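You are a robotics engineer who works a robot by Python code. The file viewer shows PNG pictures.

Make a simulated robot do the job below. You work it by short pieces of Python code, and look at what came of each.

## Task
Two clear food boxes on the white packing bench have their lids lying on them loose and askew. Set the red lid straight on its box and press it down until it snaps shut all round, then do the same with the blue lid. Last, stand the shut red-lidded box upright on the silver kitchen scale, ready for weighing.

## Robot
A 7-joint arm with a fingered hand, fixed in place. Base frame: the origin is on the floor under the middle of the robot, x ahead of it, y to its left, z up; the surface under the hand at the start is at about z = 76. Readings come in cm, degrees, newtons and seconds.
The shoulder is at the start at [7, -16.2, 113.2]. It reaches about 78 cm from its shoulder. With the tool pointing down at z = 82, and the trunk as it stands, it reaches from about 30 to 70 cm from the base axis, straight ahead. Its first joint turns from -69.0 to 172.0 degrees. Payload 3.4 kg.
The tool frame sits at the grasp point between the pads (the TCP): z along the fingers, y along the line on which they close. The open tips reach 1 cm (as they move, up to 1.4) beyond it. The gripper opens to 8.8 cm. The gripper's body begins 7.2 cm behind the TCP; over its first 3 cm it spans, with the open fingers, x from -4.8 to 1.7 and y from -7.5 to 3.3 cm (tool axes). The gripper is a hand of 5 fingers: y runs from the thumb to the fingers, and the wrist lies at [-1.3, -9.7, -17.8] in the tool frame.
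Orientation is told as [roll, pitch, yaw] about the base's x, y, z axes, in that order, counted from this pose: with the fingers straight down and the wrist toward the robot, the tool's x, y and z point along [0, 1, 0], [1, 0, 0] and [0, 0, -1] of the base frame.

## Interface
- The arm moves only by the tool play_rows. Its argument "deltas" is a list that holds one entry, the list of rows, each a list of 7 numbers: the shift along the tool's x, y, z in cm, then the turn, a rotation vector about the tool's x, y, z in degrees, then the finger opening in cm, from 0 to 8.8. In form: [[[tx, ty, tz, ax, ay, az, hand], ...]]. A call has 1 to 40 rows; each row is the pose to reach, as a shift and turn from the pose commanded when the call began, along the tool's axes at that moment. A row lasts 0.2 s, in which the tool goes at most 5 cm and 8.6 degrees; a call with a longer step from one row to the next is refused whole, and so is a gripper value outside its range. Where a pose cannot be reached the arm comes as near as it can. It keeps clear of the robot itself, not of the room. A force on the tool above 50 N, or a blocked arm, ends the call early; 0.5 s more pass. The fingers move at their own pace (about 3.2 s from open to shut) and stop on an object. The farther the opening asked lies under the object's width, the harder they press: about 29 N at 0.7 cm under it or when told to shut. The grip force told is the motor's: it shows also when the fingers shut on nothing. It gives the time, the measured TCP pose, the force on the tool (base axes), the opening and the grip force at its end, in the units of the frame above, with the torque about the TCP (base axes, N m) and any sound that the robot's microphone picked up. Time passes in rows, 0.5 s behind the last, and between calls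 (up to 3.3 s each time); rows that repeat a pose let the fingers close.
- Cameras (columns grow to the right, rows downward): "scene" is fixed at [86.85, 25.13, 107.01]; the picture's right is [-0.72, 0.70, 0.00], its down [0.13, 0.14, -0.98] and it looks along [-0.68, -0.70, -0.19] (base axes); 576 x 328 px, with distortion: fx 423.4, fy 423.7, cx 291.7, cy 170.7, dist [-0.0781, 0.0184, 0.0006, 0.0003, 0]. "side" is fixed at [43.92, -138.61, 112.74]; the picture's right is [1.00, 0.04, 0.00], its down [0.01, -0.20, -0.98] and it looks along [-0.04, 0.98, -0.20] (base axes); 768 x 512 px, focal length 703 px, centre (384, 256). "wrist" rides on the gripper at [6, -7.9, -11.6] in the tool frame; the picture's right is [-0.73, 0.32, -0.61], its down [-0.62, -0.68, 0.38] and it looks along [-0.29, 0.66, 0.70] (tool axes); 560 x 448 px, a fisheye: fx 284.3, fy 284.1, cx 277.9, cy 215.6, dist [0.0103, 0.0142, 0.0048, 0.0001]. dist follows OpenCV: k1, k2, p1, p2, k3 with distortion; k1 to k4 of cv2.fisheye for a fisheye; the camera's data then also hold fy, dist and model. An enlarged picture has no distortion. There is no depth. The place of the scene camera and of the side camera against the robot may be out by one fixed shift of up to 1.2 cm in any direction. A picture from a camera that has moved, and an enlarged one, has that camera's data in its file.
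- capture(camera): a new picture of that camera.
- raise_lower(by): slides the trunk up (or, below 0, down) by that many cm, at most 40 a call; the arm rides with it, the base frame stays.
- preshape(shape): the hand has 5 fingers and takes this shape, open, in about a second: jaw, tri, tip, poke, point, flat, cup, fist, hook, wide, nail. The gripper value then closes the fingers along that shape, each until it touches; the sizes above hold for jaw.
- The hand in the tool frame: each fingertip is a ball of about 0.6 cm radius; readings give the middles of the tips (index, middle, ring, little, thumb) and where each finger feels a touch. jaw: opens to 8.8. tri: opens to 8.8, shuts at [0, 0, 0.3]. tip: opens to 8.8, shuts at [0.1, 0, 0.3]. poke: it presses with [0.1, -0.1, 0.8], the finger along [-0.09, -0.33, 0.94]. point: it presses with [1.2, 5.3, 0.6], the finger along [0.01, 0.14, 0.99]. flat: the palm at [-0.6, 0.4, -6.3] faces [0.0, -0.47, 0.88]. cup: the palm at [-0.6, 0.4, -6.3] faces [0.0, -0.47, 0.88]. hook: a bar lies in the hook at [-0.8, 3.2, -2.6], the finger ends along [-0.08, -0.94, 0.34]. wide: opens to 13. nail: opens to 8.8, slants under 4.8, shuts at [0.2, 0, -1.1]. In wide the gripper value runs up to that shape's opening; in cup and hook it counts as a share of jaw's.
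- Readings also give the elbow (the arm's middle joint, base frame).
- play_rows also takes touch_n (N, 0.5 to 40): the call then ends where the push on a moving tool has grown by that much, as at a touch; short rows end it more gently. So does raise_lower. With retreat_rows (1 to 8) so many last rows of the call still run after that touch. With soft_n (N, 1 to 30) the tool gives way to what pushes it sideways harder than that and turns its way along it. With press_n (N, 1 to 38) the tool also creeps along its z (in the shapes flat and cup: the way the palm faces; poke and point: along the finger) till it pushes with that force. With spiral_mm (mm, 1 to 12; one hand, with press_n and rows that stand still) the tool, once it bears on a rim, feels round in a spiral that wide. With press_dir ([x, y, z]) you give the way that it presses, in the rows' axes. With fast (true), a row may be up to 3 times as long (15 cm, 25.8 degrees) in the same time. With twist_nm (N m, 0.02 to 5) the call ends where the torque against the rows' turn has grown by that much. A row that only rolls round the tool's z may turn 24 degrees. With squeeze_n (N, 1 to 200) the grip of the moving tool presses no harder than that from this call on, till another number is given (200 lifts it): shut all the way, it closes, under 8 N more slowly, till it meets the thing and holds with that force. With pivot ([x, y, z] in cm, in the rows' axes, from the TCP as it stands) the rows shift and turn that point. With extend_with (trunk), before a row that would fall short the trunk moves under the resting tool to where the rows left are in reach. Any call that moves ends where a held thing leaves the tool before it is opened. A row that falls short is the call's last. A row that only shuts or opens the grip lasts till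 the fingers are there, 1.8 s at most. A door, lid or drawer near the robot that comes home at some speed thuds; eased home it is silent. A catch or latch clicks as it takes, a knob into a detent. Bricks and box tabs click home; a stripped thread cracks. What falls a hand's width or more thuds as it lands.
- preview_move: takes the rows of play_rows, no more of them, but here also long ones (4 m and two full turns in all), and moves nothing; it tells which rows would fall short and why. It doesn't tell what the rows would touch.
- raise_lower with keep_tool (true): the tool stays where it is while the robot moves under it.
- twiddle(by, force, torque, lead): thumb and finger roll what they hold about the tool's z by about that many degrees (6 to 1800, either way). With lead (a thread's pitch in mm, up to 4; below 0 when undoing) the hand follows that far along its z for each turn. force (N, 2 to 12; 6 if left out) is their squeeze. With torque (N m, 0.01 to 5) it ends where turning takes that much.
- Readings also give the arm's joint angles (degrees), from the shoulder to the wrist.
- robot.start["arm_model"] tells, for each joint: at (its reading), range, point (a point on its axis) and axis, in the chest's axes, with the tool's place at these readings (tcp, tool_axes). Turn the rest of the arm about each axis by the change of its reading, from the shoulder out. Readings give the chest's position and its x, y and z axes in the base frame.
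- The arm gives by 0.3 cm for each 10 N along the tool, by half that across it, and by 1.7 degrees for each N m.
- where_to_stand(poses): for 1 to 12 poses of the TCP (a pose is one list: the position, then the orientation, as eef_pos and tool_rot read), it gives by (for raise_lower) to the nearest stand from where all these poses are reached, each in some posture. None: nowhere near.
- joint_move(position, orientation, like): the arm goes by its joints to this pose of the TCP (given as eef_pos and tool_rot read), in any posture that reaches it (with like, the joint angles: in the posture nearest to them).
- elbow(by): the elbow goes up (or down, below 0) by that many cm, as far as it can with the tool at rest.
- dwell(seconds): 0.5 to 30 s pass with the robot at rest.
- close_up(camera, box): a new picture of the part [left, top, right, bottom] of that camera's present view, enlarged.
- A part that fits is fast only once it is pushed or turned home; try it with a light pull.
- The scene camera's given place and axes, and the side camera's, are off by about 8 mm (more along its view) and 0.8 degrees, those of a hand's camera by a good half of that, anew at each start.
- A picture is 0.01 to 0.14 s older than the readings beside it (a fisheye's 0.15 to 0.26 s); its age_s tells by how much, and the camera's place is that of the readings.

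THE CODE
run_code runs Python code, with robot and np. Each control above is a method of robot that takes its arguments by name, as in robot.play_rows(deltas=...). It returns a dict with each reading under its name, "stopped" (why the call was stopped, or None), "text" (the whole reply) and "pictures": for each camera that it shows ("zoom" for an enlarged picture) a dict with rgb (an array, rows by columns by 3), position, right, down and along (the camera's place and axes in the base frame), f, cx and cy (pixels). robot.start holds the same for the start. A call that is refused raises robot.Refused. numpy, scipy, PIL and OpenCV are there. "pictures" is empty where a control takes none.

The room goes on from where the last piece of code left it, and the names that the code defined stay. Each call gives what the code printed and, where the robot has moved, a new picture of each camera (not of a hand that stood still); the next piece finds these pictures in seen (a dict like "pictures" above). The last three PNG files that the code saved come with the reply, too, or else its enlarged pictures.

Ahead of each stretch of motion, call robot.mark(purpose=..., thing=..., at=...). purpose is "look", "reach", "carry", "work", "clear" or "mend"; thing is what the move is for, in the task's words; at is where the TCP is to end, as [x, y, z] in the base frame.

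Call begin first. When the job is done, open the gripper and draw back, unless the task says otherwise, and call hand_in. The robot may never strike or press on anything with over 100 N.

Request:
begin()

```text
The code runs in /workdir/runs/start0.
time: 0.0
eef_pos: [38.87, -38.4, 105.41]
tool_rot: [0.0, -0.1, 0.1]
ft_force: [0.3, -1.0, -1.4]
wrist_torque: [-0.02, 0.0, 0.03]
opening: 8.77
grasp_force: 0.0
shape: jaw
fingertips: [[0.52, 4.9, 0.19], [-0.86, 4.98, 0.33], [-2.3, 4.97, -0.01], [-3.65, 4.74, -1.56], [0.04, -5.01, 0.07]]
joint angles: [-48.0, 83.4, 74.2, 119.8, 84.0, -80.9, 23.6]
elbow: [7.01, -47.11, 111.97]
trunk travel left (down, up): [-61.8, 32.2]
chest position: [-0.04, -0.32, 113.22]
chest axes: [[1.0, -0.0002, 0.0001], [0.0002, 1.0, 0.0025], [-0.0001, -0.0025, 1.0]]
at 0 s; pictures: scene, wrist, side
```

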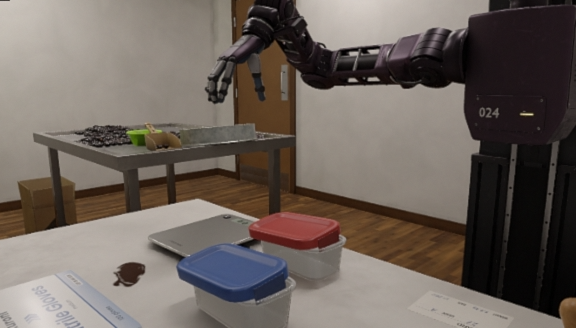

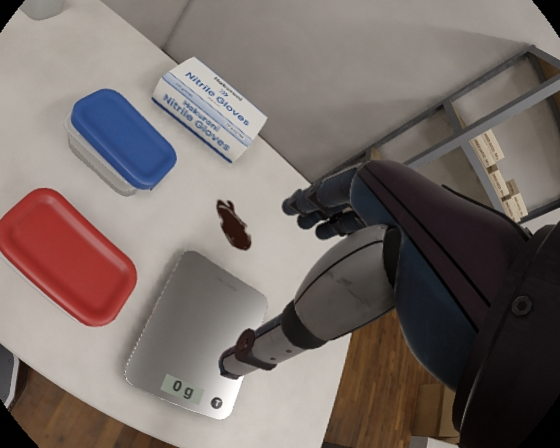

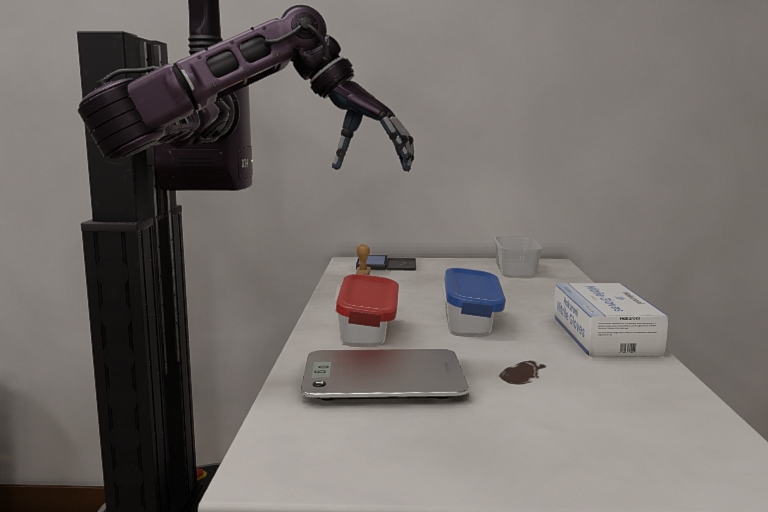

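```python
from PIL import Image
import json
st=robot.start
for k,v in st.items():
    if k not in('pictures','text'): print(k,v)
for c,p in st['pictures'].items():
    print(c,{k:(v if k!='rgb' else v.shape) for k,v in p.items()})
z1=robot.close_up(camera='scene',box=[230,190,370,290])
z2=robot.close_up(camera='scene',box=[165,228,305,328])
z3=robot.close_up(camera='side',box=[320,255,520,365])
for z in (z1,z2,z3):
    print({k:(v if k!='rgb' else v.shape) for k,v in z['pictures']['zoom'].items()})
```

```text
stopped None
time 0.0
eef_pos [38.87, -38.4, 105.41]
tool_rot [0.0, -0.1, 0.1]
ft_force [0.3, -1.0, -1.4]
wrist_torque [-0.02, 0.0, 0.03]
opening 8.77
grasp_force 0.0
shape jaw
fingertips [[0.52, 4.9, 0.19], [-0.86, 4.98, 0.33], [-2.3, 4.97, -0.01], [-3.65, 4.74, -1.56], [0.04, -5.01, 0.07]]
joint angles [-48.0, 83.4, 74.2, 119.8, 84.0, -80.9, 23.6]
elbow [7.01, -47.11, 111.97]
trunk travel left (down, up) [-61.8, 32.2]
chest position [-0.04, -0.32, 113.22]
chest axes [[1.0, -0.0002, 0.0001], [0.0002, 1.0, 0.0025], [-0.0001, -0.0025, 1.0]]
arm_model {'at': [-48.01, 83.4, 74.16, 119.76, 83.98, -80.89, 23.57], 'range': [[-66.0, 170.0], [-23.0, 147.0], [-147.0, 147.0], [2.0, 144.0], [-164.0, 164.0], [-81.0, 81.0], [-172.0, 172.0]], 'point': [[7.01, -9.23, 0.02], [7.01, -15.89, 0.04], [6.22, -25.1, -0.65], [6.91, -46.89, -1.02], [14.8, -46.18, 2.89], [29.31, -39.12, 10.28], [32.62, -39.13, 5.89]], 'axis': [[0.0, -1.0, 0.0025], [-0.669, 0.0018, 0.7433], [-0.0854, -0.9936, -0.0744], [-0.442, -0.0292, 0.8965], [0.8176, 0.3981, 0.416], [0.3207, -0.9149, 0.2453], [0.6016, -0.0033, -0.7988]], 'slides': [False, False, False, False, False, False, False], 'tcp': [38.99, -37.94, -7.51], 'tool_axes': [[-0.0013, 1.0, -0.0052], [1.0, 0.0013, -0.0003], [-0.0002, -0.0052, -1.0]]}
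scene {'position': array([ 86.85,  25.13, 107.01]), 'right': array([-0.7178,  0.6963,  0.    ]), 'down': array([ 0.1319,  0.1359, -0.9819]), 'along': array([-0.6837, -0.7048, -0.1894]), 'f': 423.4, 'cx': 291.7, 'cy': 170.7, 'fy': 423.7, 'dist': array([-0.0781,  0.0184,  0.0006,  0.0003,  0.    ]), 'model': 'radial', 'age_s': 0.065, 'rgb': (328, 576, 3)}
wrist {'position': array([ 31.07, -32.4 , 117.29]), 'right': array([ 0.3237, -0.7249,  0.608 ]), 'down': array([-0.6806, -0.6248, -0.3825]), 'along': array([ 0.6572, -0.29  , -0.6956]), 'f': 284.3, 'cx': 277.9, 'cy': 215.6, 'fy': 284.1, 'dist': array([0.0103, 0.0142, 0.0048, 0.0001]), 'model': 'fisheye', 'age_s': 0.226, 'rgb': (448, 560, 3)}
side {'position': array([  43.92, -138.61,  112.74]), 'right': array([0.999 , 0.0437, 0.    ]), 'down': array([ 0.0088, -0.2004, -0.9797]), 'along': array([-0.0428,  0.9787, -0.2006]), 'f': 703.4, 'cx': 384.0, 'cy': 256.0, 'age_s': 0.085, 'rgb': (512, 768, 3)}
{'position': array([ 86.85,  25.13, 107.01]), 'right': array([-0.7178,  0.6963,  0.    ]), 'down': array([ 0.1319,  0.1359, -0.9819]), 'along': array([-0.6837, -0.7048, -0.1894]), 'f': 1369.0, 'cx': 260.9, 'cy': -62.4, 'age_s': 0.065, 'rgb': (326, 576, 3)}
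{'position': array([ 86.85,  25.13, 107.01]), 'right': array([-0.7178,  0.6963,  0.    ]), 'down': array([ 0.1319,  0.1359, -0.9819]), 'along': array([-0.6837, -0.7048, -0.1894]), 'f': 1347.9, 'cx': 471.7, 'cy': -182.6, 'age_s': 0.065, 'rgb': (326, 576, 3)}
{'position': array([  43.92, -138.61,  112.74]), 'right': array([0.999 , 0.0437, 0.    ]), 'down': array([ 0.0088, -0.2004, -0.9797]), 'along': array([-0.0428,  0.9787, -0.2006]), 'f': 2700.9, 'cx': 245.8, 'cy': 48.6, 'age_s': 0.085, 'rgb': (512, 768, 3)}
at 0 s; pictures: 002_zoom.png, 003_zoom.png, 004_zoom.png
```

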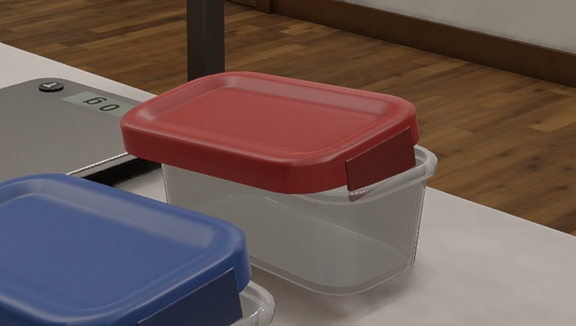

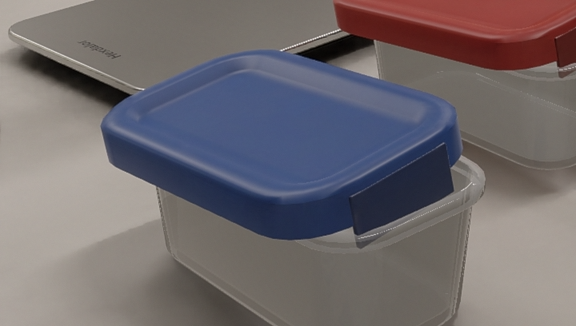

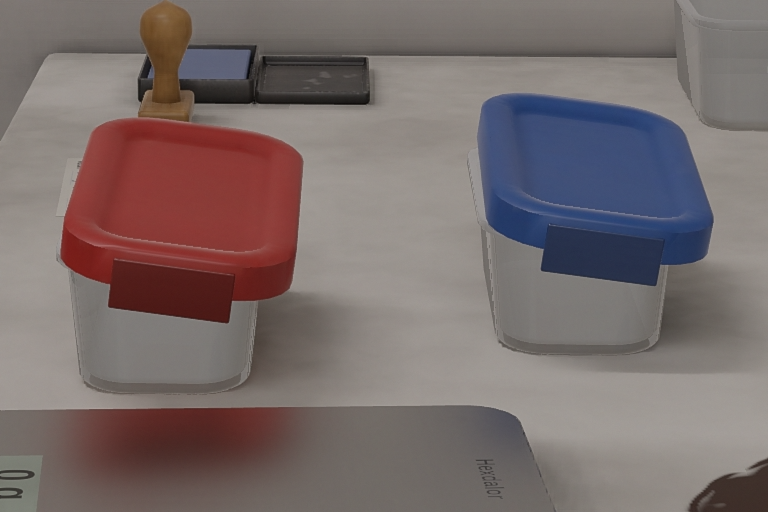

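```python
import cv2,pickle
P={}
def zoom(name,cam,box):
    z=robot.close_up(camera=cam,box=box)['pictures']['zoom']
    P[name]=z
    Image.fromarray(z['rgb']).save(name+'.png')
    print(name,{k:(v if k!='rgb' else v.shape) for k,v in z.items()})
    return z
zoom('s_red','side',[325,268,415,352])
zoom('s_blue','side',[430,260,520,344])
zoom('c_red','scene',[243,205,353,285])
zoom('c_blue','scene',[170,238,305,328])
zoom('w_red','wrist',[0,175,160,335])
zoom('w_blue','wrist',[55,80,185,205])
zoom('w_scale','wrist',[110,240,290,430])
import os;print(os.getcwd(),os.listdir('.'))
```

```text
s_red {'position': array([  43.92, -138.61,  112.74]), 'right': array([0.999 , 0.0437, 0.    ]), 'down': array([ 0.0088, -0.2004, -0.9797]), 'along': array([-0.0428,  0.9787, -0.2006]), 'f': 4287.1, 'cx': 469.3, 'cy': -73.1, 'age_s': 0.085, 'rgb': (512, 768, 3)}
s_blue {'position': array([  43.92, -138.61,  112.74]), 'right': array([0.999 , 0.0437, 0.    ]), 'down': array([ 0.0088, -0.2004, -0.9797]), 'along': array([-0.0428,  0.9787, -0.2006]), 'f': 4287.1, 'cx': -170.7, 'cy': -24.4, 'age_s': 0.085, 'rgb': (512, 768, 3)}
c_red {'position': array([ 86.85,  25.13, 107.01]), 'right': array([-0.7178,  0.6963,  0.    ]), 'down': array([ 0.1319,  0.1359, -0.9819]), 'along': array([-0.6837, -0.7048, -0.1894]), 'f': 1712.4, 'cx': 262.2, 'cy': -138.7, 'age_s': 0.065, 'rgb': (326, 576, 3)}
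c_blue {'position': array([ 86.85,  25.13, 107.01]), 'right': array([-0.7178,  0.6963,  0.    ]), 'down': array([ 0.1319,  0.1359, -0.9819]), 'along': array([-0.6837, -0.7048, -0.1894]), 'f': 1496.3, 'cx': 483.0, 'cy': -238.3, 'age_s': 0.065, 'rgb': (326, 576, 3)}
w_red {'position': array([ 31.07, -32.4 , 117.29]), 'right': array([ 0.3237, -0.7249,  0.608 ]), 'down': array([-0.6806, -0.6248, -0.3825]), 'along': array([ 0.6572, -0.29  , -0.6956]), 'f': 514.3, 'cx': 787.1, 'cy': 164.1, 'age_s': 0.226, 'rgb': (560, 560, 3)}
w_blue {'position': array([ 31.07, -32.4 , 117.29]), 'right': array([ 0.3237, -0.7249,  0.608 ]), 'down': array([-0.6806, -0.6248, -0.3825]), 'along': array([ 0.6572, -0.29  , -0.6956]), 'f': 760.1, 'cx': 817.2, 'cy': 543.5, 'age_s': 0.226, 'rgb': (560, 560, 3)}
w_scale {'position': array([ 31.07, -32.4 , 117.29]), 'right': array([ 0.3237, -0.7249,  0.608 ]), 'down': array([-0.6806, -0.6248, -0.3825]), 'along': array([ 0.6572, -0.29  , -0.6956]), 'f': 569.0, 'cx': 503.2, 'cy': -49.3, 'age_s': 0.226, 'rgb': (560, 560, 3)}
/workdir/runs/start0 ['now.json', 'w_red.png', '.link', 'w_blue.png', '.new', '.mark', 's_blue.png', '.shown', 's_red.png', 'printed.txt', 'c_blue.png', 'w_scale.png', 'pics', 'c_red.png']
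at 0 s; pictures: w_red.png, w_blue.png, w_scale.png
```

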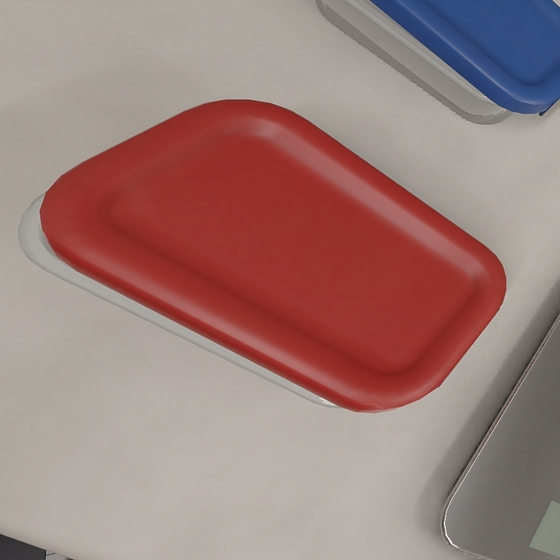

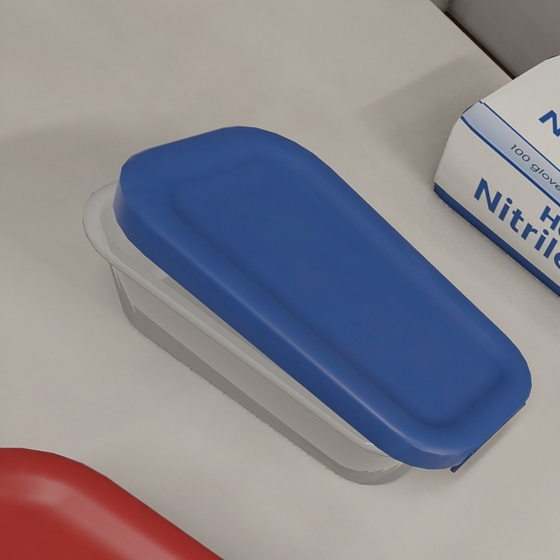

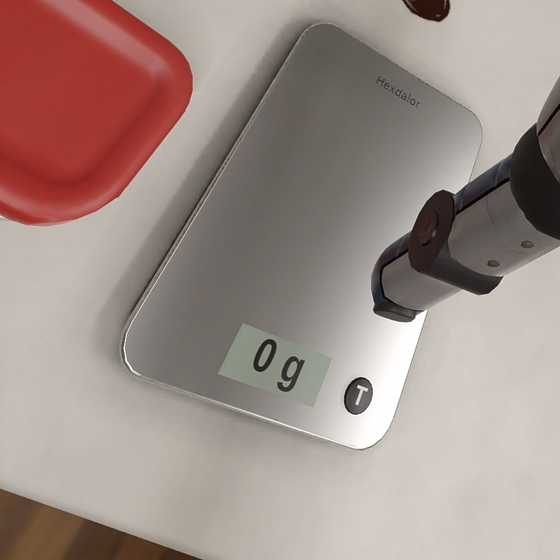

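View /workdir/runs/start0/s_red.png

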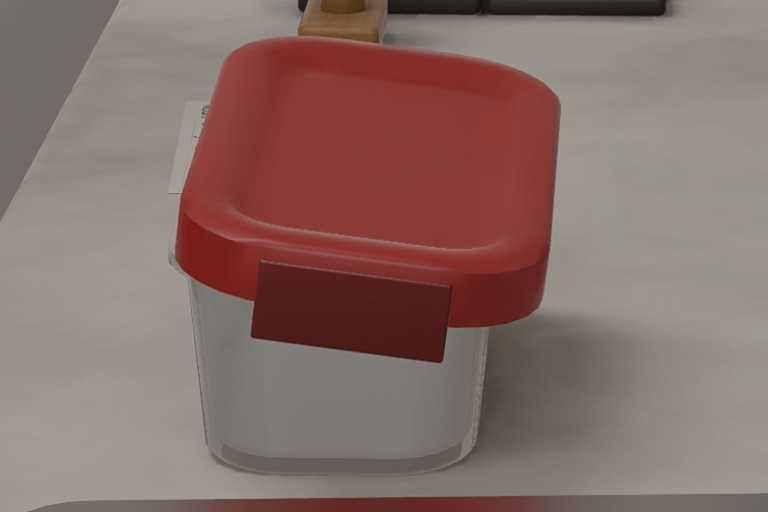

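View /workdir/runs/start0/s_blue.png

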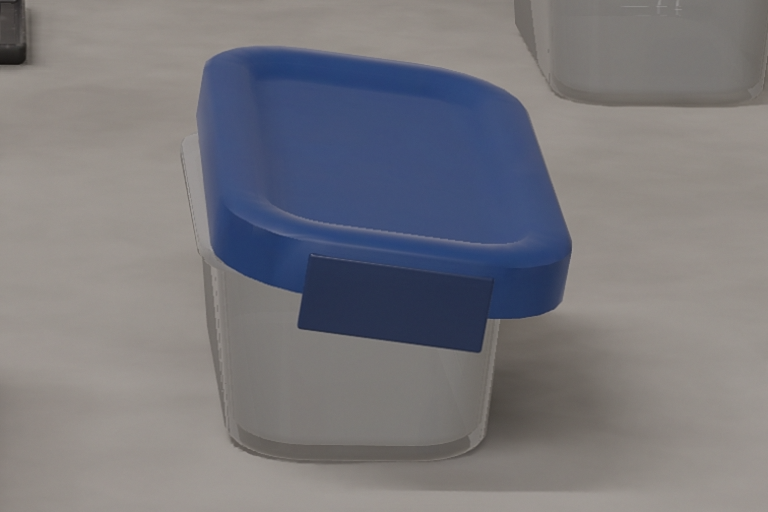

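View /workdir/runs/start0/c_red.png

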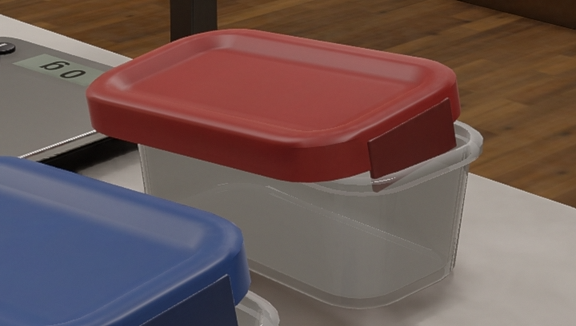

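View /workdir/runs/start0/c_blue.png

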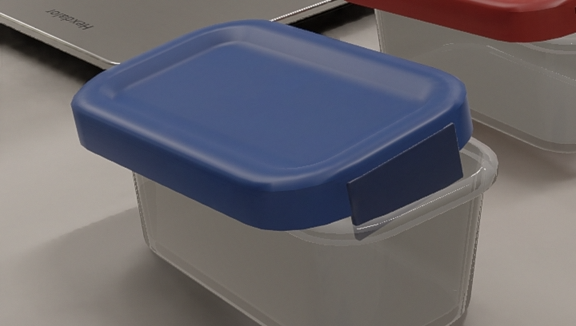

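```python
from scipy.spatial.transform import Rotation as Rot
from scipy.optimize import least_squares
def ray(p,u,v):
    x=(u-p['cx'])/p['f']; y=(v-p['cy'])/p.get('fy',p['f'])
    if p.get('model')=='fisheye':
        q=cv2.fisheye.undistortPoints(np.array([[[x,y]]],float),np.eye(3),np.array(p['dist'],float))[0,0];x,y=q
    elif p.get('model')=='radial':
        q=cv2.undistortPoints(np.array([[[x,y]]],float),np.eye(3),np.array(p['dist'],float))[0,0];x,y=q
    d=np.array(p['along'])+x*np.array(p['right'])+y*np.array(p['down'])
    return np.array(p['position'],float),d/np.linalg.norm(d)
def proj(p,X):
    X=np.atleast_2d(X)-p['position']
    c=np.stack([X@p['right'],X@p['down'],X@p['along']],1)
    x=c[:,0]/c[:,2];y=c[:,1]/c[:,2]
    if p.get('model')=='fisheye':
        r=np.hypot(c[:,0],c[:,1]);th=np.arctan2(r,c[:,2]);k=p['dist']
        td=th*(1+k[0]*th**2+k[1]*th**4+k[2]*th**6+k[3]*th**8)
        x=c[:,0]/r*td;y=c[:,1]/r*td
    elif p.get('model')=='radial':
        k1,k2,p1,p2,k3=p['dist'];r2=x*x+y*y;s=1+k1*r2+k2*r2**2+k3*r2**3
        x,y=x*s+2*p1*x*y+p2*(r2+2*x*x),y*s+p1*(r2+2*y*y)+2*p2*x*y
    return np.stack([p['cx']+p['f']*x,p['cy']+p.get('fy',p['f'])*y],1)
def tri(obs):
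    A=np.zeros((3,3));b=np.zeros(3)
    rs=[ray(*o) for o in obs]
    for o,d in rs:
        M=np.eye(3)-np.outer(d,d);A+=M;b+=M@o
    X=np.linalg.solve(A,b)
    return X.round(2),[round(float(np.linalg.norm(np.cross(X-o,d))),2) for o,d in rs]
def onz(p,u,v,z):
    o,d=ray(p,u,v);return o+d*(z-o[2])/d[2]
S=robot.start['pictures']
print('red',tri([(P['s_red'],378,160),(P['c_red'],275,83),(P['w_red'],295,245)]))
print('blue',tri([(P['s_blue'],378,155),(P['c_blue'],270,102),(P['w_blue'],335,290)]))
print('T',tri([(S['side'],319,383),(S['scene'],227,216),(S['wrist'],216.5,402.5)]))
print('spill',tri([(S['side'],521,373),(S['scene'],130,273),(S['wrist'],235,228)]))
for u,v in [(208,455),(476,455),(340,474)]: print(onz(P['s_red'],u,v,76))
for u,v in [(230,440),(486,440),(360,461)]: print(onz(P['s_blue'],u,v,76))
for u,v in [(360,310),(452,275),(250,268)]: print(onz(P['c_red'],u,v,76))
```

```text
red (array([ 36.9 , -25.09,  83.34]), [0.58, 0.41, 0.5])
blue (array([ 54.86, -19.17,  83.33]), [0.51, 0.31, 0.35])
T (array([ 32.16, -52.65,  78.19]), [0.47, 0.07, 0.44])
spill (array([ 59.87, -42.76,  76.27]), [0.55, 0.28, 0.55])
[ 32.18666472 -29.81921283  76.        ]
[ 39.32814494 -29.50681775  76.        ]
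[ 35.8180626  -31.21824146  76.        ]
[ 50.0918738 -23.4911623  76.       ]
[ 57.23733774 -23.17859296  76.        ]
[ 53.57453985 -25.224034    76.        ]
[ 38.93939854 -18.56588571  76.        ]
[ 33.68643467 -18.10415301  76.        ]
[ 39.35516248 -24.58268024  76.        ]
at 0 s; pictures: none, as the robot has not moved
```

```python
zoom('s_hand','side',[320,105,430,185])
zoom('c_hand','scene',[190,55,286,110])
zoom('s_scale','side',[295,335,385,410])
zoom('s_scale2','side',[295,330,480,415])
zoom('c_scale','scene',[145,205,265,265])
zoom('s_glove','side',[490,275,680,395])
zoom('c_glove','scene',[0,250,160,328])
zoom('w_glove','wrist',[145,50,275,255])
R0=np.array([[0,1,0],[1,0,0],[0,0,-1.]]).T
def Rtool(rpy): return Rot.from_euler('xyz',rpy,degrees=True).as_matrix()@R0
tips=np.array(st['eef_pos'])+np.array(st['fingertips'])@Rtool(st['tool_rot']).T
print(tips)
for n in('s_hand','c_hand'):
    im=P[n]['rgb'].copy()
    uv=proj(P[n],tips);print(uv)
    for q,t in zip(uv,tips):
        r=0.6*P[n]['f']/((t-P[n]['position'])@P[n]['along'])
        cv2.circle(im,tuple(int(round(a)) for a in q),int(r),(0,255,0),1)
    Image.fromarray(im).save(n+'_o.png')
```

```text
s_hand {'position': array([  43.92, -138.61,  112.74]), 'right': array([0.999 , 0.0437, 0.    ]), 'down': array([ 0.0088, -0.2004, -0.9797]), 'along': array([-0.0428,  0.9787, -0.2006]), 'f': 4501.5, 'cx': 441.6, 'cy': 966.4, 'age_s': 0.085, 'rgb': (512, 768, 3)}
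c_hand {'position': array([ 86.85,  25.13, 107.01]), 'right': array([-0.7178,  0.6963,  0.    ]), 'down': array([ 0.1319,  0.1359, -0.9819]), 'along': array([-0.6837, -0.7048, -0.1894]), 'f': 2464.2, 'cx': 603.6, 'cy': 680.2, 'age_s': 0.065, 'rgb': (326, 576, 3)}
s_scale {'position': array([  43.92, -138.61,  112.74]), 'right': array([0.999 , 0.0437, 0.    ]), 'down': array([ 0.0088, -0.2004, -0.9797]), 'along': array([-0.0428,  0.9787, -0.2006]), 'f': 4801.6, 'cx': 684.4, 'cy': -539.3, 'age_s': 0.085, 'rgb': (512, 768, 3)}
s_scale2 {'position': array([  43.92, -138.61,  112.74]), 'right': array([0.999 , 0.0437, 0.    ]), 'down': array([ 0.0088, -0.2004, -0.9797]), 'along': array([-0.0428,  0.9787, -0.2006]), 'f': 2919.9, 'cx': 369.5, 'cy': -227.6, 'age_s': 0.085, 'rgb': (512, 768, 3)}
c_scale {'position': array([ 86.85,  25.13, 107.01]), 'right': array([-0.7178,  0.6963,  0.    ]), 'down': array([ 0.1319,  0.1359, -0.9819]), 'along': array([-0.6837, -0.7048, -0.1894]), 'f': 2000.8, 'cx': 702.2, 'cy': -143.3, 'age_s': 0.065, 'rgb': (326, 576, 3)}
s_glove {'position': array([  43.92, -138.61,  112.74]), 'right': array([0.999 , 0.0437, 0.    ]), 'down': array([ 0.0088, -0.2004, -0.9797]), 'along': array([-0.0428,  0.9787, -0.2006]), 'f': 2843.0, 'cx': -428.5, 'cy': -63.3, 'age_s': 0.085, 'rgb': (512, 768, 3)}
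c_glove {'position': array([ 86.85,  25.13, 107.01]), 'right': array([-0.7178,  0.6963,  0.    ]), 'down': array([ 0.1319,  0.1359, -0.9819]), 'along': array([-0.6837, -0.7048, -0.1894]), 'f': 1417.0, 'cx': 1021.4, 'cy': -245.7, 'age_s': 0.065, 'rgb': (326, 576, 3)}
w_glove {'position': array([ 31.07, -32.4 , 117.29]), 'right': array([ 0.3237, -0.7249,  0.608 ]), 'down': array([-0.6806, -0.6248, -0.3825]), 'along': array([ 0.6572, -0.29  , -0.6956]), 'f': 650.1, 'cx': 468.6, 'cy': 462.2, 'age_s': 0.226, 'rgb': (560, 560, 3)}
[[ 43.76940911 -37.87144812 105.2285524 ]
 [ 43.85206177 -39.25130596 105.08869224]
 [ 43.84398166 -40.69132226 105.42867427]
 [ 43.6136333  -42.04172635 106.97827048]
 [ 33.86006762 -38.36874393 105.33125601]]
[[632.79354208 389.4530082 ]
 [636.37485151 400.5872612 ]
 [636.04712539 389.93537436]
 [625.74191081 321.37142528]
 [186.45349852 385.00543598]]
[[173.67587962 265.20942939]
 [145.61290979 269.12633409]
 [119.08427139 257.10854727]
 [ 99.39402365 205.99176855]
 [416.34748966 256.76053723]]
at 0 s; pictures: w_glove.png, s_hand_o.png, c_hand_o.png
```

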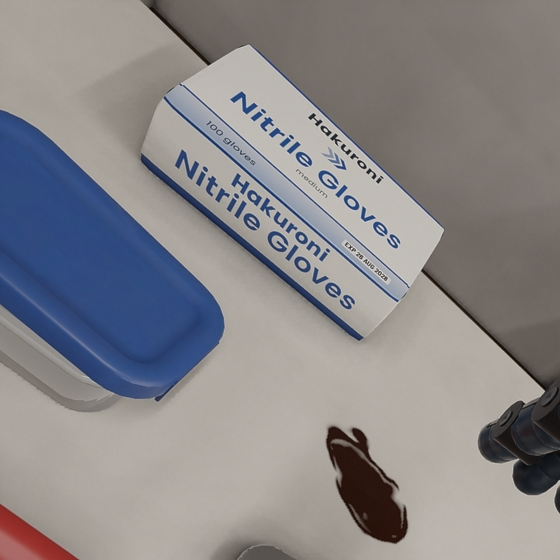

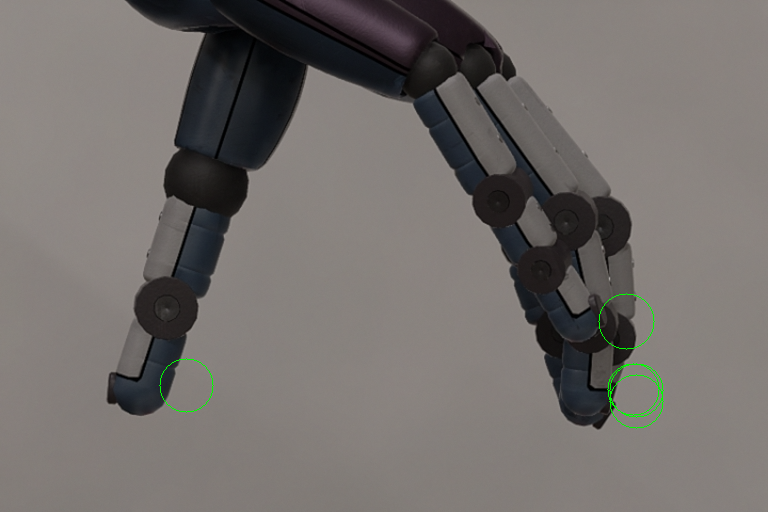

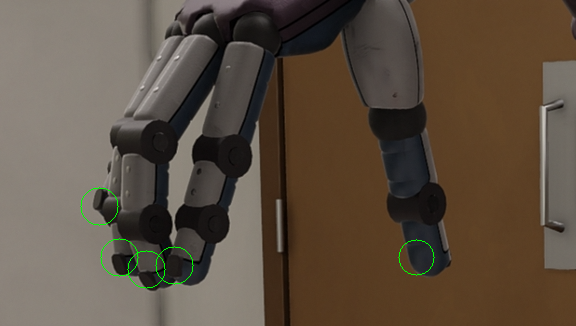

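View /workdir/runs/start0/s_scale.png

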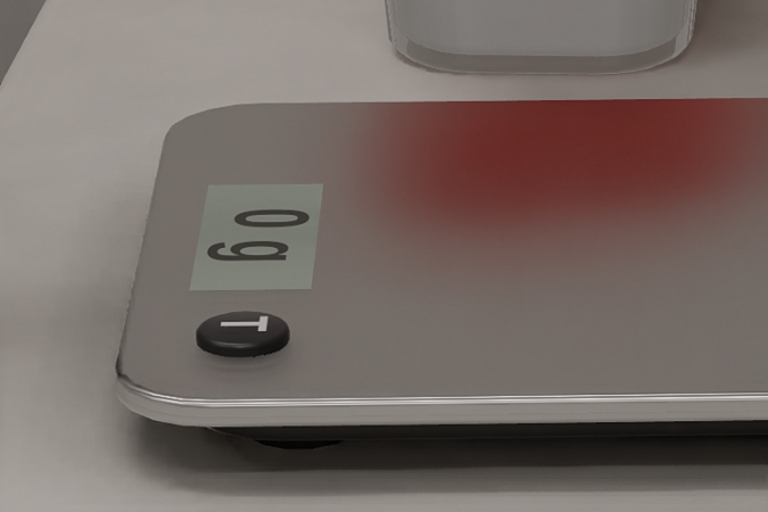

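View /workdir/runs/start0/s_scale2.png

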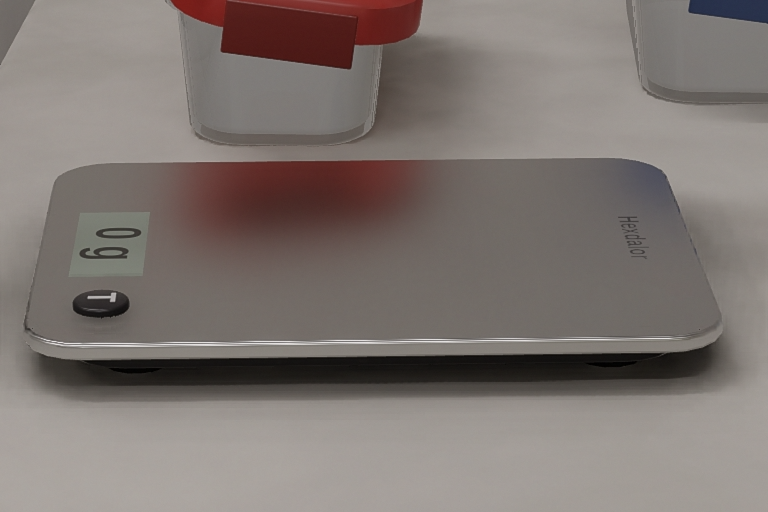

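View /workdir/runs/start0/c_scale.png

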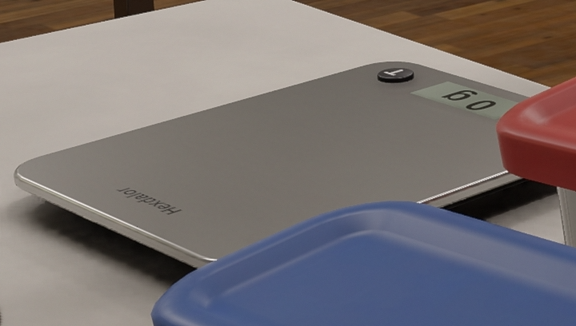

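View /workdir/runs/start0/s_glove.png

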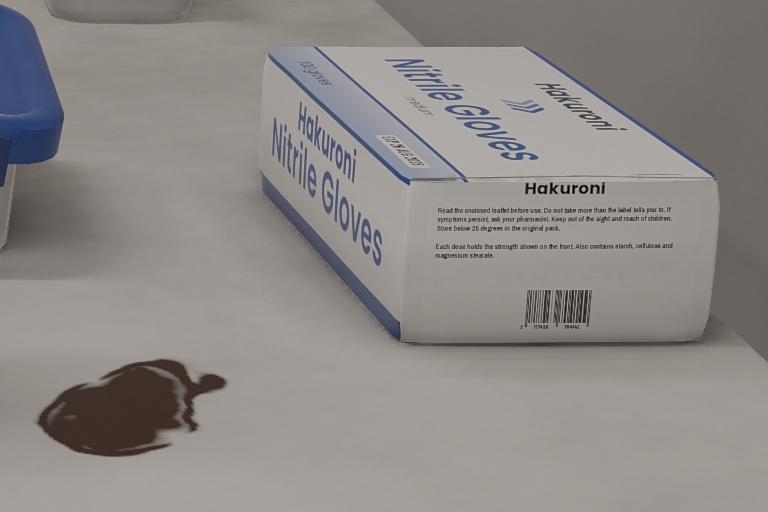

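View /workdir/runs/start0/c_glove.png

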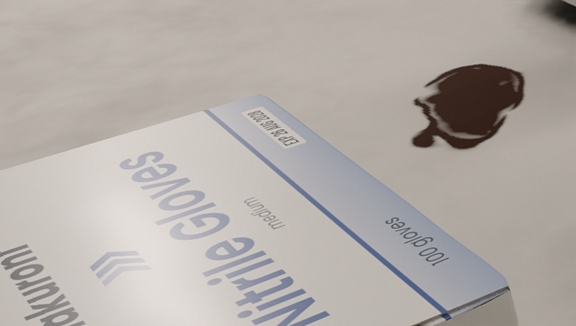

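```python
def camof(n): return {'s':'side','c':'scene','w':'wrist'}[n[0]]
def corr(p,c):
    # c: 3 shift (camera axes), 3 rotvec deg (camera axes)
    A=np.stack([p['right'],p['down'],p['along']],1)
    U,_,Vt=np.linalg.svd(A);A=U@Vt
    q=dict(p);q['position']=np.array(p['position'])+A@c[:3]
    B=A@Rot.from_rotvec(c[3:6],degrees=True).as_matrix()
    q['right'],q['down'],q['along']=B.T
    return q
feat={
'A':[('s_scale',208,185),('w_scale',218,375)],
'B':[('s_scale',323,183.5),('w_scale',242,323)],
'C':[('s_scale',311,289),('w_scale',332,358),('c_scale',410,92.5)],
'D':[('s_scale',190,290.5),('w_scale',313,407),('c_scale',446,81)],
'T':[('s_scale',246,324),('w_scale',361,396),('c_scale',395,73)],
'H':[('s_scale2',632,238),('c_scale',149,201),('w_scale',398,92)],
'sp':[('s_glove',212,382),('c_glove',423,140),('w_glove',359,434)],
'g1':[('s_glove',467,180),('c_glove',205,110),('w_glove',410,287)],
'g2':[('s_glove',316,47),('c_glove',449,317),('w_glove',181,83)],
}
known=[('s_hand',142,388,tips[4]),('s_hand',577,315,tips[3]),('s_hand',587,391,tips[2]),('c_hand',428,258,tips[4]),('c_hand',192,267,tips[0])]
def mask(n,col):
    im=P[n]['rgb'].astype(float);r,g,b=im[...,0],im[...,1],im[...,2]
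    if col=='red': m=(r>1.65*g+3)&(r>1.65*b)&(g<1.28*b+4)
    else: m=(b>1.2*r+2)&(b>1.15*g)
    m=cv2.morphologyEx(m.astype(np.uint8),cv2.MORPH_OPEN,np.ones((3,3),np.uint8))
    m=cv2.morphologyEx(m,cv2.MORPH_CLOSE,np.ones((5,5),np.uint8))
    cs,_=cv2.findContours(m,cv2.RETR_EXTERNAL,cv2.CHAIN_APPROX_NONE)
    c=max(cs,key=cv2.contourArea)[:,0,:]
    return c
ims=[]
C={}
for n in ['s_red','c_red','w_red','s_blue','c_blue','w_blue']:
    c=mask(n,n[2:]);C[n]=c
    im=P[n]['rgb'].copy();im[c[:,1],c[:,0]]=(0,255,0)
    can=np.zeros((560,768,3),np.uint8);can[:im.shape[0],:im.shape[1]]=im;ims.append(can[:,:600])
Image.fromarray(np.vstack([np.hstack(ims[:3]),np.hstack(ims[3:])])).save('masks.png')
print(proj(P['w_glove'],tips),proj(P['w_scale'],tips))
```

```text
[[494.98657776 440.51594261]
 [526.66009389 470.74969468]
 [568.71157237 497.12412791]
 [639.22692073 513.28639335]
 [356.93921829 812.58178487]] [[526.29485117 -68.27897039]
 [554.01709494 -41.81688006]
 [590.82264986 -18.73265839]
 [652.54120581  -4.58663619]
 [405.4689051  257.37164374]]
at 0 s; pictures: masks.png
```

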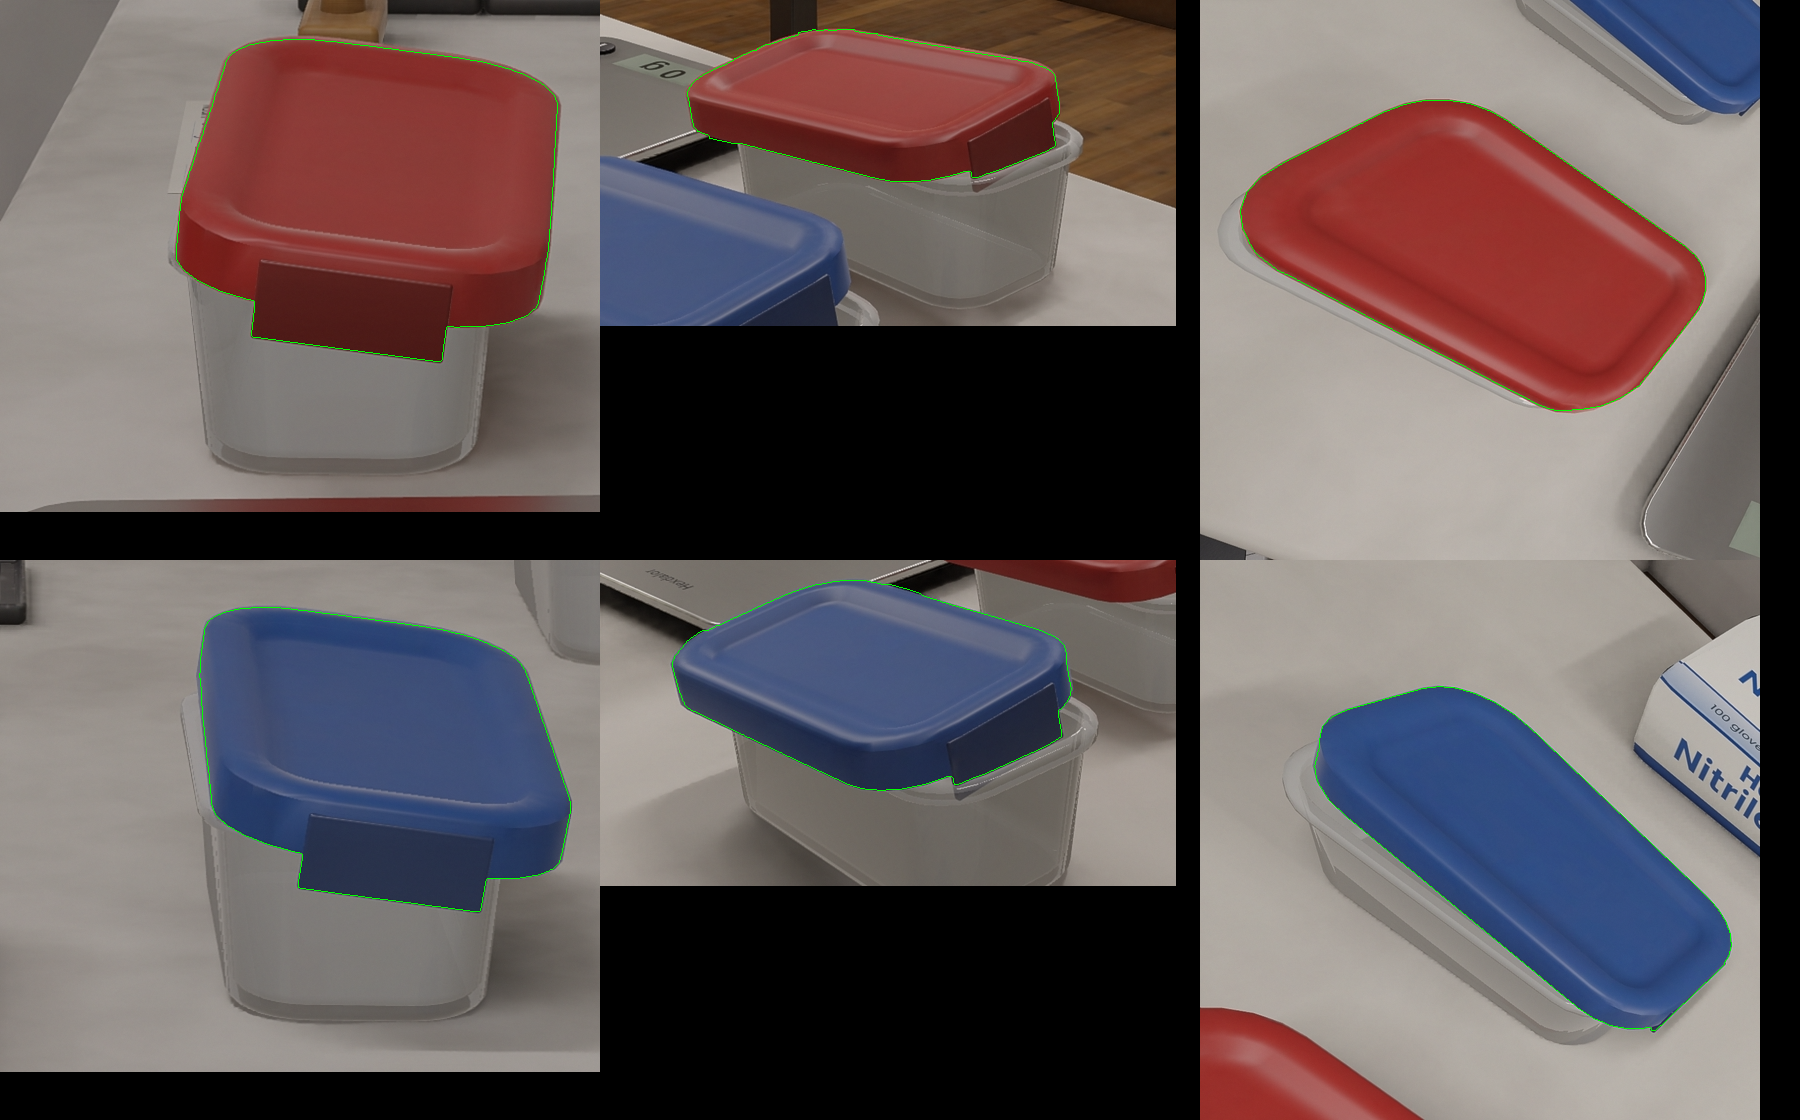

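```python
zoom('w_th','wrist',[205,320,285,400]);zoom('w_ix','wrist',[272,175,352,255])
ims=[]
for n in('w_th','w_ix'):
    im=np.clip((P[n]['rgb']/255.)**0.6*255,0,255).astype(np.uint8).copy()
    uv=proj(P[n],tips);print(uv)
    for t in tips:
        d=t-P[n]['position'];d/=np.linalg.norm(d);e1=np.cross(d,[0,0,1]);e1/=np.linalg.norm(e1);e2=np.cross(d,e1)
        a=np.linspace(0,2*np.pi,40)[:,None]
        q=proj(P[n],t+0.6*(np.cos(a)*e1+np.sin(a)*e2))
        cv2.polylines(im,[q.round().astype(np.int32)],True,(0,255,0),1)
    ims.append(im)
Image.fromarray(np.hstack(ims)).save('wt.png')
```

```text
w_th {'position': array([ 31.07, -32.4 , 117.29]), 'right': array([ 0.3237, -0.7249,  0.608 ]), 'down': array([-0.6806, -0.6248, -0.3825]), 'along': array([ 0.6572, -0.29  , -0.6956]), 'f': 1450.8, 'cx': 479.4, 'cy': -557.6, 'age_s': 0.226, 'rgb': (560, 560, 3)}
w_ix {'position': array([ 31.07, -32.4 , 117.29]), 'right': array([ 0.3237, -0.7249,  0.608 ]), 'down': array([-0.6806, -0.6248, -0.3825]), 'along': array([ 0.6572, -0.29  , -0.6956]), 'f': 1934.3, 'cx': 40.9, 'cy': 284.1, 'age_s': 0.226, 'rgb': (560, 560, 3)}
[[ 538.28578221 -605.99137126]
 [ 608.97019568 -538.52001686]
 [ 702.81465804 -479.66133706]
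 [ 860.18070543 -443.59270963]
 [ 230.21147193  224.33184663]]
[[ 119.41031743  219.58150715]
 [ 213.65132996  309.53866238]
 [ 338.77081131  388.01284513]
 [ 548.58136098  436.10186226]
 [-291.33419483 1326.62189891]]
at 0 s; pictures: w_th.png, w_ix.png, wt.png
```

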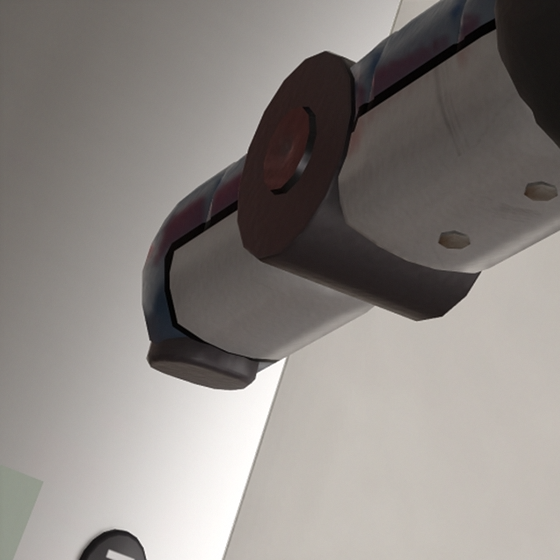

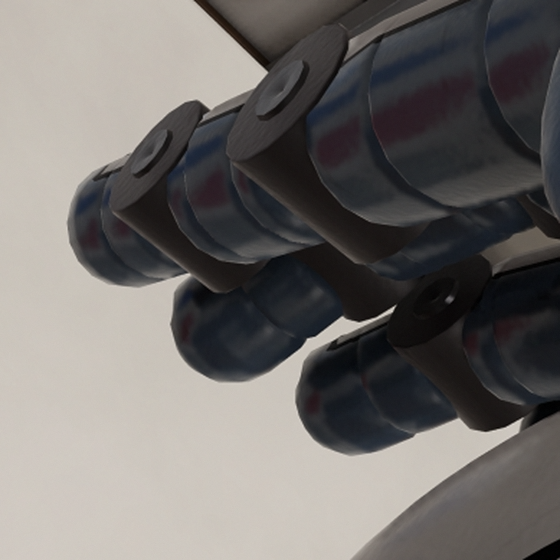

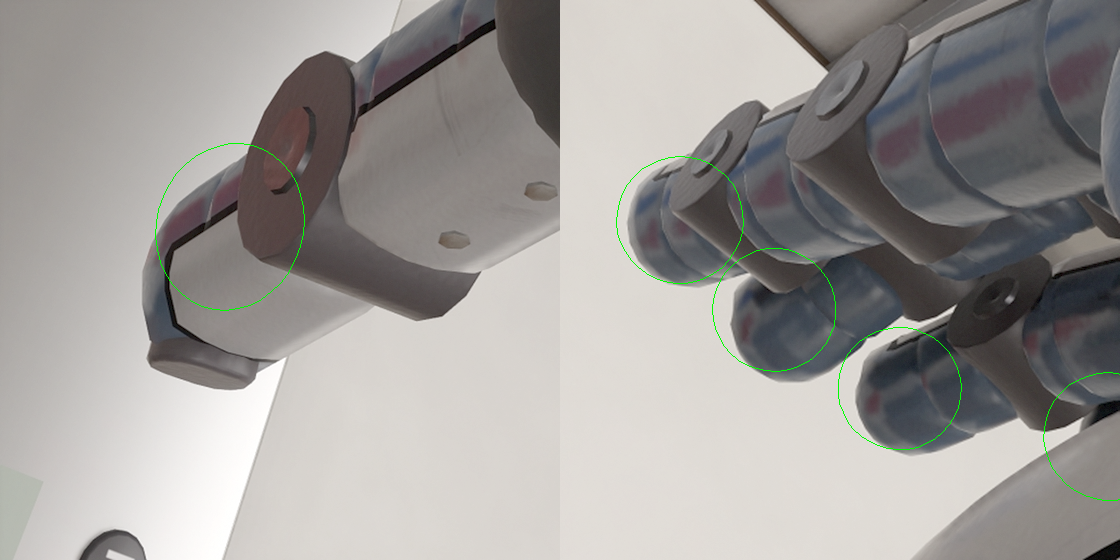

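```python
from scipy.spatial import ConvexHull
known+= [('w_th',219,277,tips[4]),('w_ix',128,226,tips[0]),('w_ix',230,322,tips[1]),('w_ix',354,397,tips[2])]
def rr(b,a,r,z,n=8):
    out=[]
    for k,(sx,sy) in enumerate([(1,1),(-1,1),(-1,-1),(1,-1)]):
        t=np.linspace(0,np.pi/2,n)+k*np.pi/2
        out.append(np.stack([sx*(b-r)+r*np.cos(t),sy*(a-r)+r*np.sin(t),np.full(n,z)],1))
    return np.vstack(out)
def lidpts(sh):
    b,a,r,h,e=sh[:5]
    L=[rr(b,a,r,0)]
    for t in np.radians([0,30,60,90]):
        d=e*(1-np.cos(t));L.append(rr(b-d,a-d,r-d,h-e+e*np.sin(t)))
    return np.vstack(L)
def place(X,pose): return X@Rot.from_euler('xyz',pose[3:6],degrees=True).as_matrix().T+pose[:3]
def hulld(uv,q):
    E=ConvexHull(uv).equations
    return (q@E[:,:2].T+E[:,2]).max(1)
tabs={'s_red':[(260,261),(452,285),(442,362),(251,337)],'s_blue':[(310,254),(493,279),(481,352),(298,328)],
      'c_red':[(450,97),(368,139),(373,192),(456,147)],'c_blue':[(453,123),(347,181),(356,240),(463,178)]}
def tabpts(sh,s):
    tw,ty,z1,z0=sh[5:9]
    return np.array([[-tw,s*ty,z1],[tw,s*ty,z1],[tw,s*ty,z0],[-tw,s*ty,z0]])
CS={}
for n,c in C.items():
    c=c[::12].astype(float)
    if n in tabs:
        poly=np.array(tabs[n],np.float32)
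        c=np.array([q for q in c if cv2.pointPolygonTest(poly,tuple(q),True)<-8])
    if n=='w_blue': c=c[~((c[:,0]>445)&(c[:,1]>400))]
    if n=='c_red': c=c[~((c[:,0]<125)&(c[:,1]>128))]
    CS[n]=c
cams=['side','scene','wrist']
fk=list(feat)
x0=np.concatenate([np.zeros(18),np.concatenate([tri([(P[n],u,v) for n,u,v in feat[k]])[0] for k in fk]),
   [4.8,7.3,2.3,1.7,0.4,2.5,7.4,1.3,-0.7],[37,-25,82,0,7,0],[55,-19,82,0,7,0]])
def unpack(x):
    cc={c:x[6*i:6*i+6] for i,c in enumerate(cams)};i=18
    F=x[i:i+3*len(fk)].reshape(-1,3);i+=3*len(fk)
    return cc,F,x[i:i+9],{'red':x[i+9:i+15],'blue':x[i+15:i+21]}
def res(x,v=False):
    cc,F,sh,po=unpack(x);Q={n:corr(P[n],cc[camof(n)]) for n in P};r=[]
    for c in cams:
        s=np.array([.3,.3,.4,.4,.4,.4]) if c=='wrist' else np.array([.7,.7,1.,.6,.6,.6])
        r.append(cc[c]/s)
    for k,X in zip(fk,F):
        for n,u,vv in feat[k]:
            e=proj(Q[n],X)[0]-[u,vv];r.append(e/1.2)
            if v:print(k,n,e.round(1))
    r.append((F[:4,2]-F[5,2])/0.03)
    for n,u,vv,X in known:
        e=proj(Q[n],X)[0]-[u,vv];r.append(e/4)
        if v:print(n,e.round(1))
    for n,c in CS.items():
        e=hulld(proj(Q[n],place(lidpts(sh),po[n[2:]])),c+0.5)+0.8;r.append(e/3)
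        if v:print(n,e.std().round(2),e.mean().round(2))
    for n,t in tabs.items():
        e=proj(Q[n],place(tabpts(sh,-1 if n[0]=='s' else 1),po[n[2:]]))-t;r.append(e.ravel()/1.5)
        if v:print(n,e.round(1).tolist())
    return np.concatenate(r)
sol=least_squares(res,x0,loss='soft_l1')
res(sol.x,True)
cc,F,sh,po=unpack(sol.x)
np.set_printoptions(precision=2,suppress=True,linewidth=150)
print(cc,dict(zip(fk,F)),sh,po,sep='\n')
sd=np.sqrt(np.diag(np.linalg.inv(sol.jac.T@sol.jac)));print(unpack(sd))
```

```text
A s_scale [-0.2  0.3]
A w_scale [-0.1 -0.6]
B s_scale [-0. -0.]
B w_scale [ 0. -0.]
C s_scale [ 0.  -0.3]
C w_scale [0.1 0.4]
C c_scale [-0.2  0.3]
D s_scale [0.3 0. ]
D w_scale [0.6 0.5]
D c_scale [0.8 0.2]
T s_scale [-0.2  0.2]
T w_scale [-0.8 -0.7]
T c_scale [-0.4 -1. ]
H s_scale2 [ 0.5 -0.2]
H c_scale [ 0.4 -0.1]
H w_scale [0.1 0.6]
sp s_glove [ 0.6 -0.5]
sp c_glove [1.  0.7]
sp w_glove [0.9 0.9]
g1 s_glove [-0.3  0.5]
g1 c_glove [-0.4 -0.4]
g1 w_glove [-0.3 -0.5]
g2 s_glove [-1.3  0. ]
g2 c_glove [-1.  -0.1]
g2 w_glove [-0.6 -0. ]
s_hand [-2.6 -2.6]
s_hand [-0.8  7.4]
s_hand [-0.2 -0.1]
c_hand [ 0.4 -1. ]
c_hand [-4.8  0.4]
w_th [ 0.9 -0.3]
w_ix [ 1.4 -0.7]
w_ix [-4.1 -3.5]
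w_ix [0.6 3.2]
s_red 0.59 -0.31
c_red 0.83 -0.07
w_red 0.53 0.12
s_blue 0.6 -0.09
c_blue 0.7 0.26
w_blue 0.41 0.27
s_red [[-0.1, -1.3], [0.2, -0.2], [0.2, 0.1], [0.0, 0.0]]
s_blue [[-0.1, -0.1], [0.6, -0.6], [-0.8, 0.3], [-0.5, -0.1]]
c_red [[-1.6, 1.2], [0.0, 3.0], [2.8, 0.5], [-0.7, -0.4]]
c_blue [[0.1, -0.6], [0.2, 2.3], [2.4, 0.1], [-0.3, -1.7]]
{'side': array([ 0.54,  0.31, -0.32,  0.16,  0.31, -0.08]), 'scene': array([-0.29, -0.35, -0.21, -0.27, -0.1 ,  0.19]), 'wrist': array([-0.06, -0.17,  0.62, -0.32, -0.02, -0.35])}
{'A': array([ 30.99, -44.54,  77.97]), 'B': array([ 33.37, -44.3 ,  77.96]), 'C': array([ 33.8 , -50.25,  77.95]), 'D': array([ 31.45, -50.46,  77.96]), 'T': array([ 32.85, -52.8 ,  78.21]), 'H': array([ 49.77, -46.07,  77.96]), 'sp': array([ 64.06, -40.02,  76.26]), 'g1': array([ 73.99, -35.5 ,  82.67]), 'g2': array([ 72.88, -14.53,  82.7 ])}
[ 4.82  8.42  2.94  1.64  0.17  2.46  8.4   1.2  -0.93]
{'red': array([ 37.54, -25.95,  82.03,   5.34,   7.03,   0.26]), 'blue': array([ 55.42, -19.94,  82.07,   5.45,   7.16,   0.1 ])}
({'side': array([0.35, 0.39, 0.49, 0.22, 0.19, 0.13]), 'scene': array([0.27, 0.28, 0.41, 0.18, 0.2 , 0.19]), 'wrist': array([0.06, 0.06, 0.06, 0.18, 0.2 , 0.21])}, array([[0.09, 0.14, 0.16],
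       [0.08, 0.14, 0.16],
       [0.09, 0.14, 0.16],
       [0.1 , 0.14, 0.16],
       [0.1 , 0.15, 0.16],
       [0.1 , 0.15, 0.16],
       [0.15, 0.17, 0.18],
       [0.19, 0.17, 0.16],
       [0.21, 0.19, 0.18]]), array([0.03, 0.05, 0.06, 0.05, 0.1 , 0.02, 0.08, 0.04, 0.03]), {'red': array([0.07, 0.13, 0.15, 0.24, 0.23, 0.22]), 'blue': array([0.13, 0.15, 0.16, 0.23, 0.22, 0.24])})
at 0 s; pictures: none, as the robot has not moved
```

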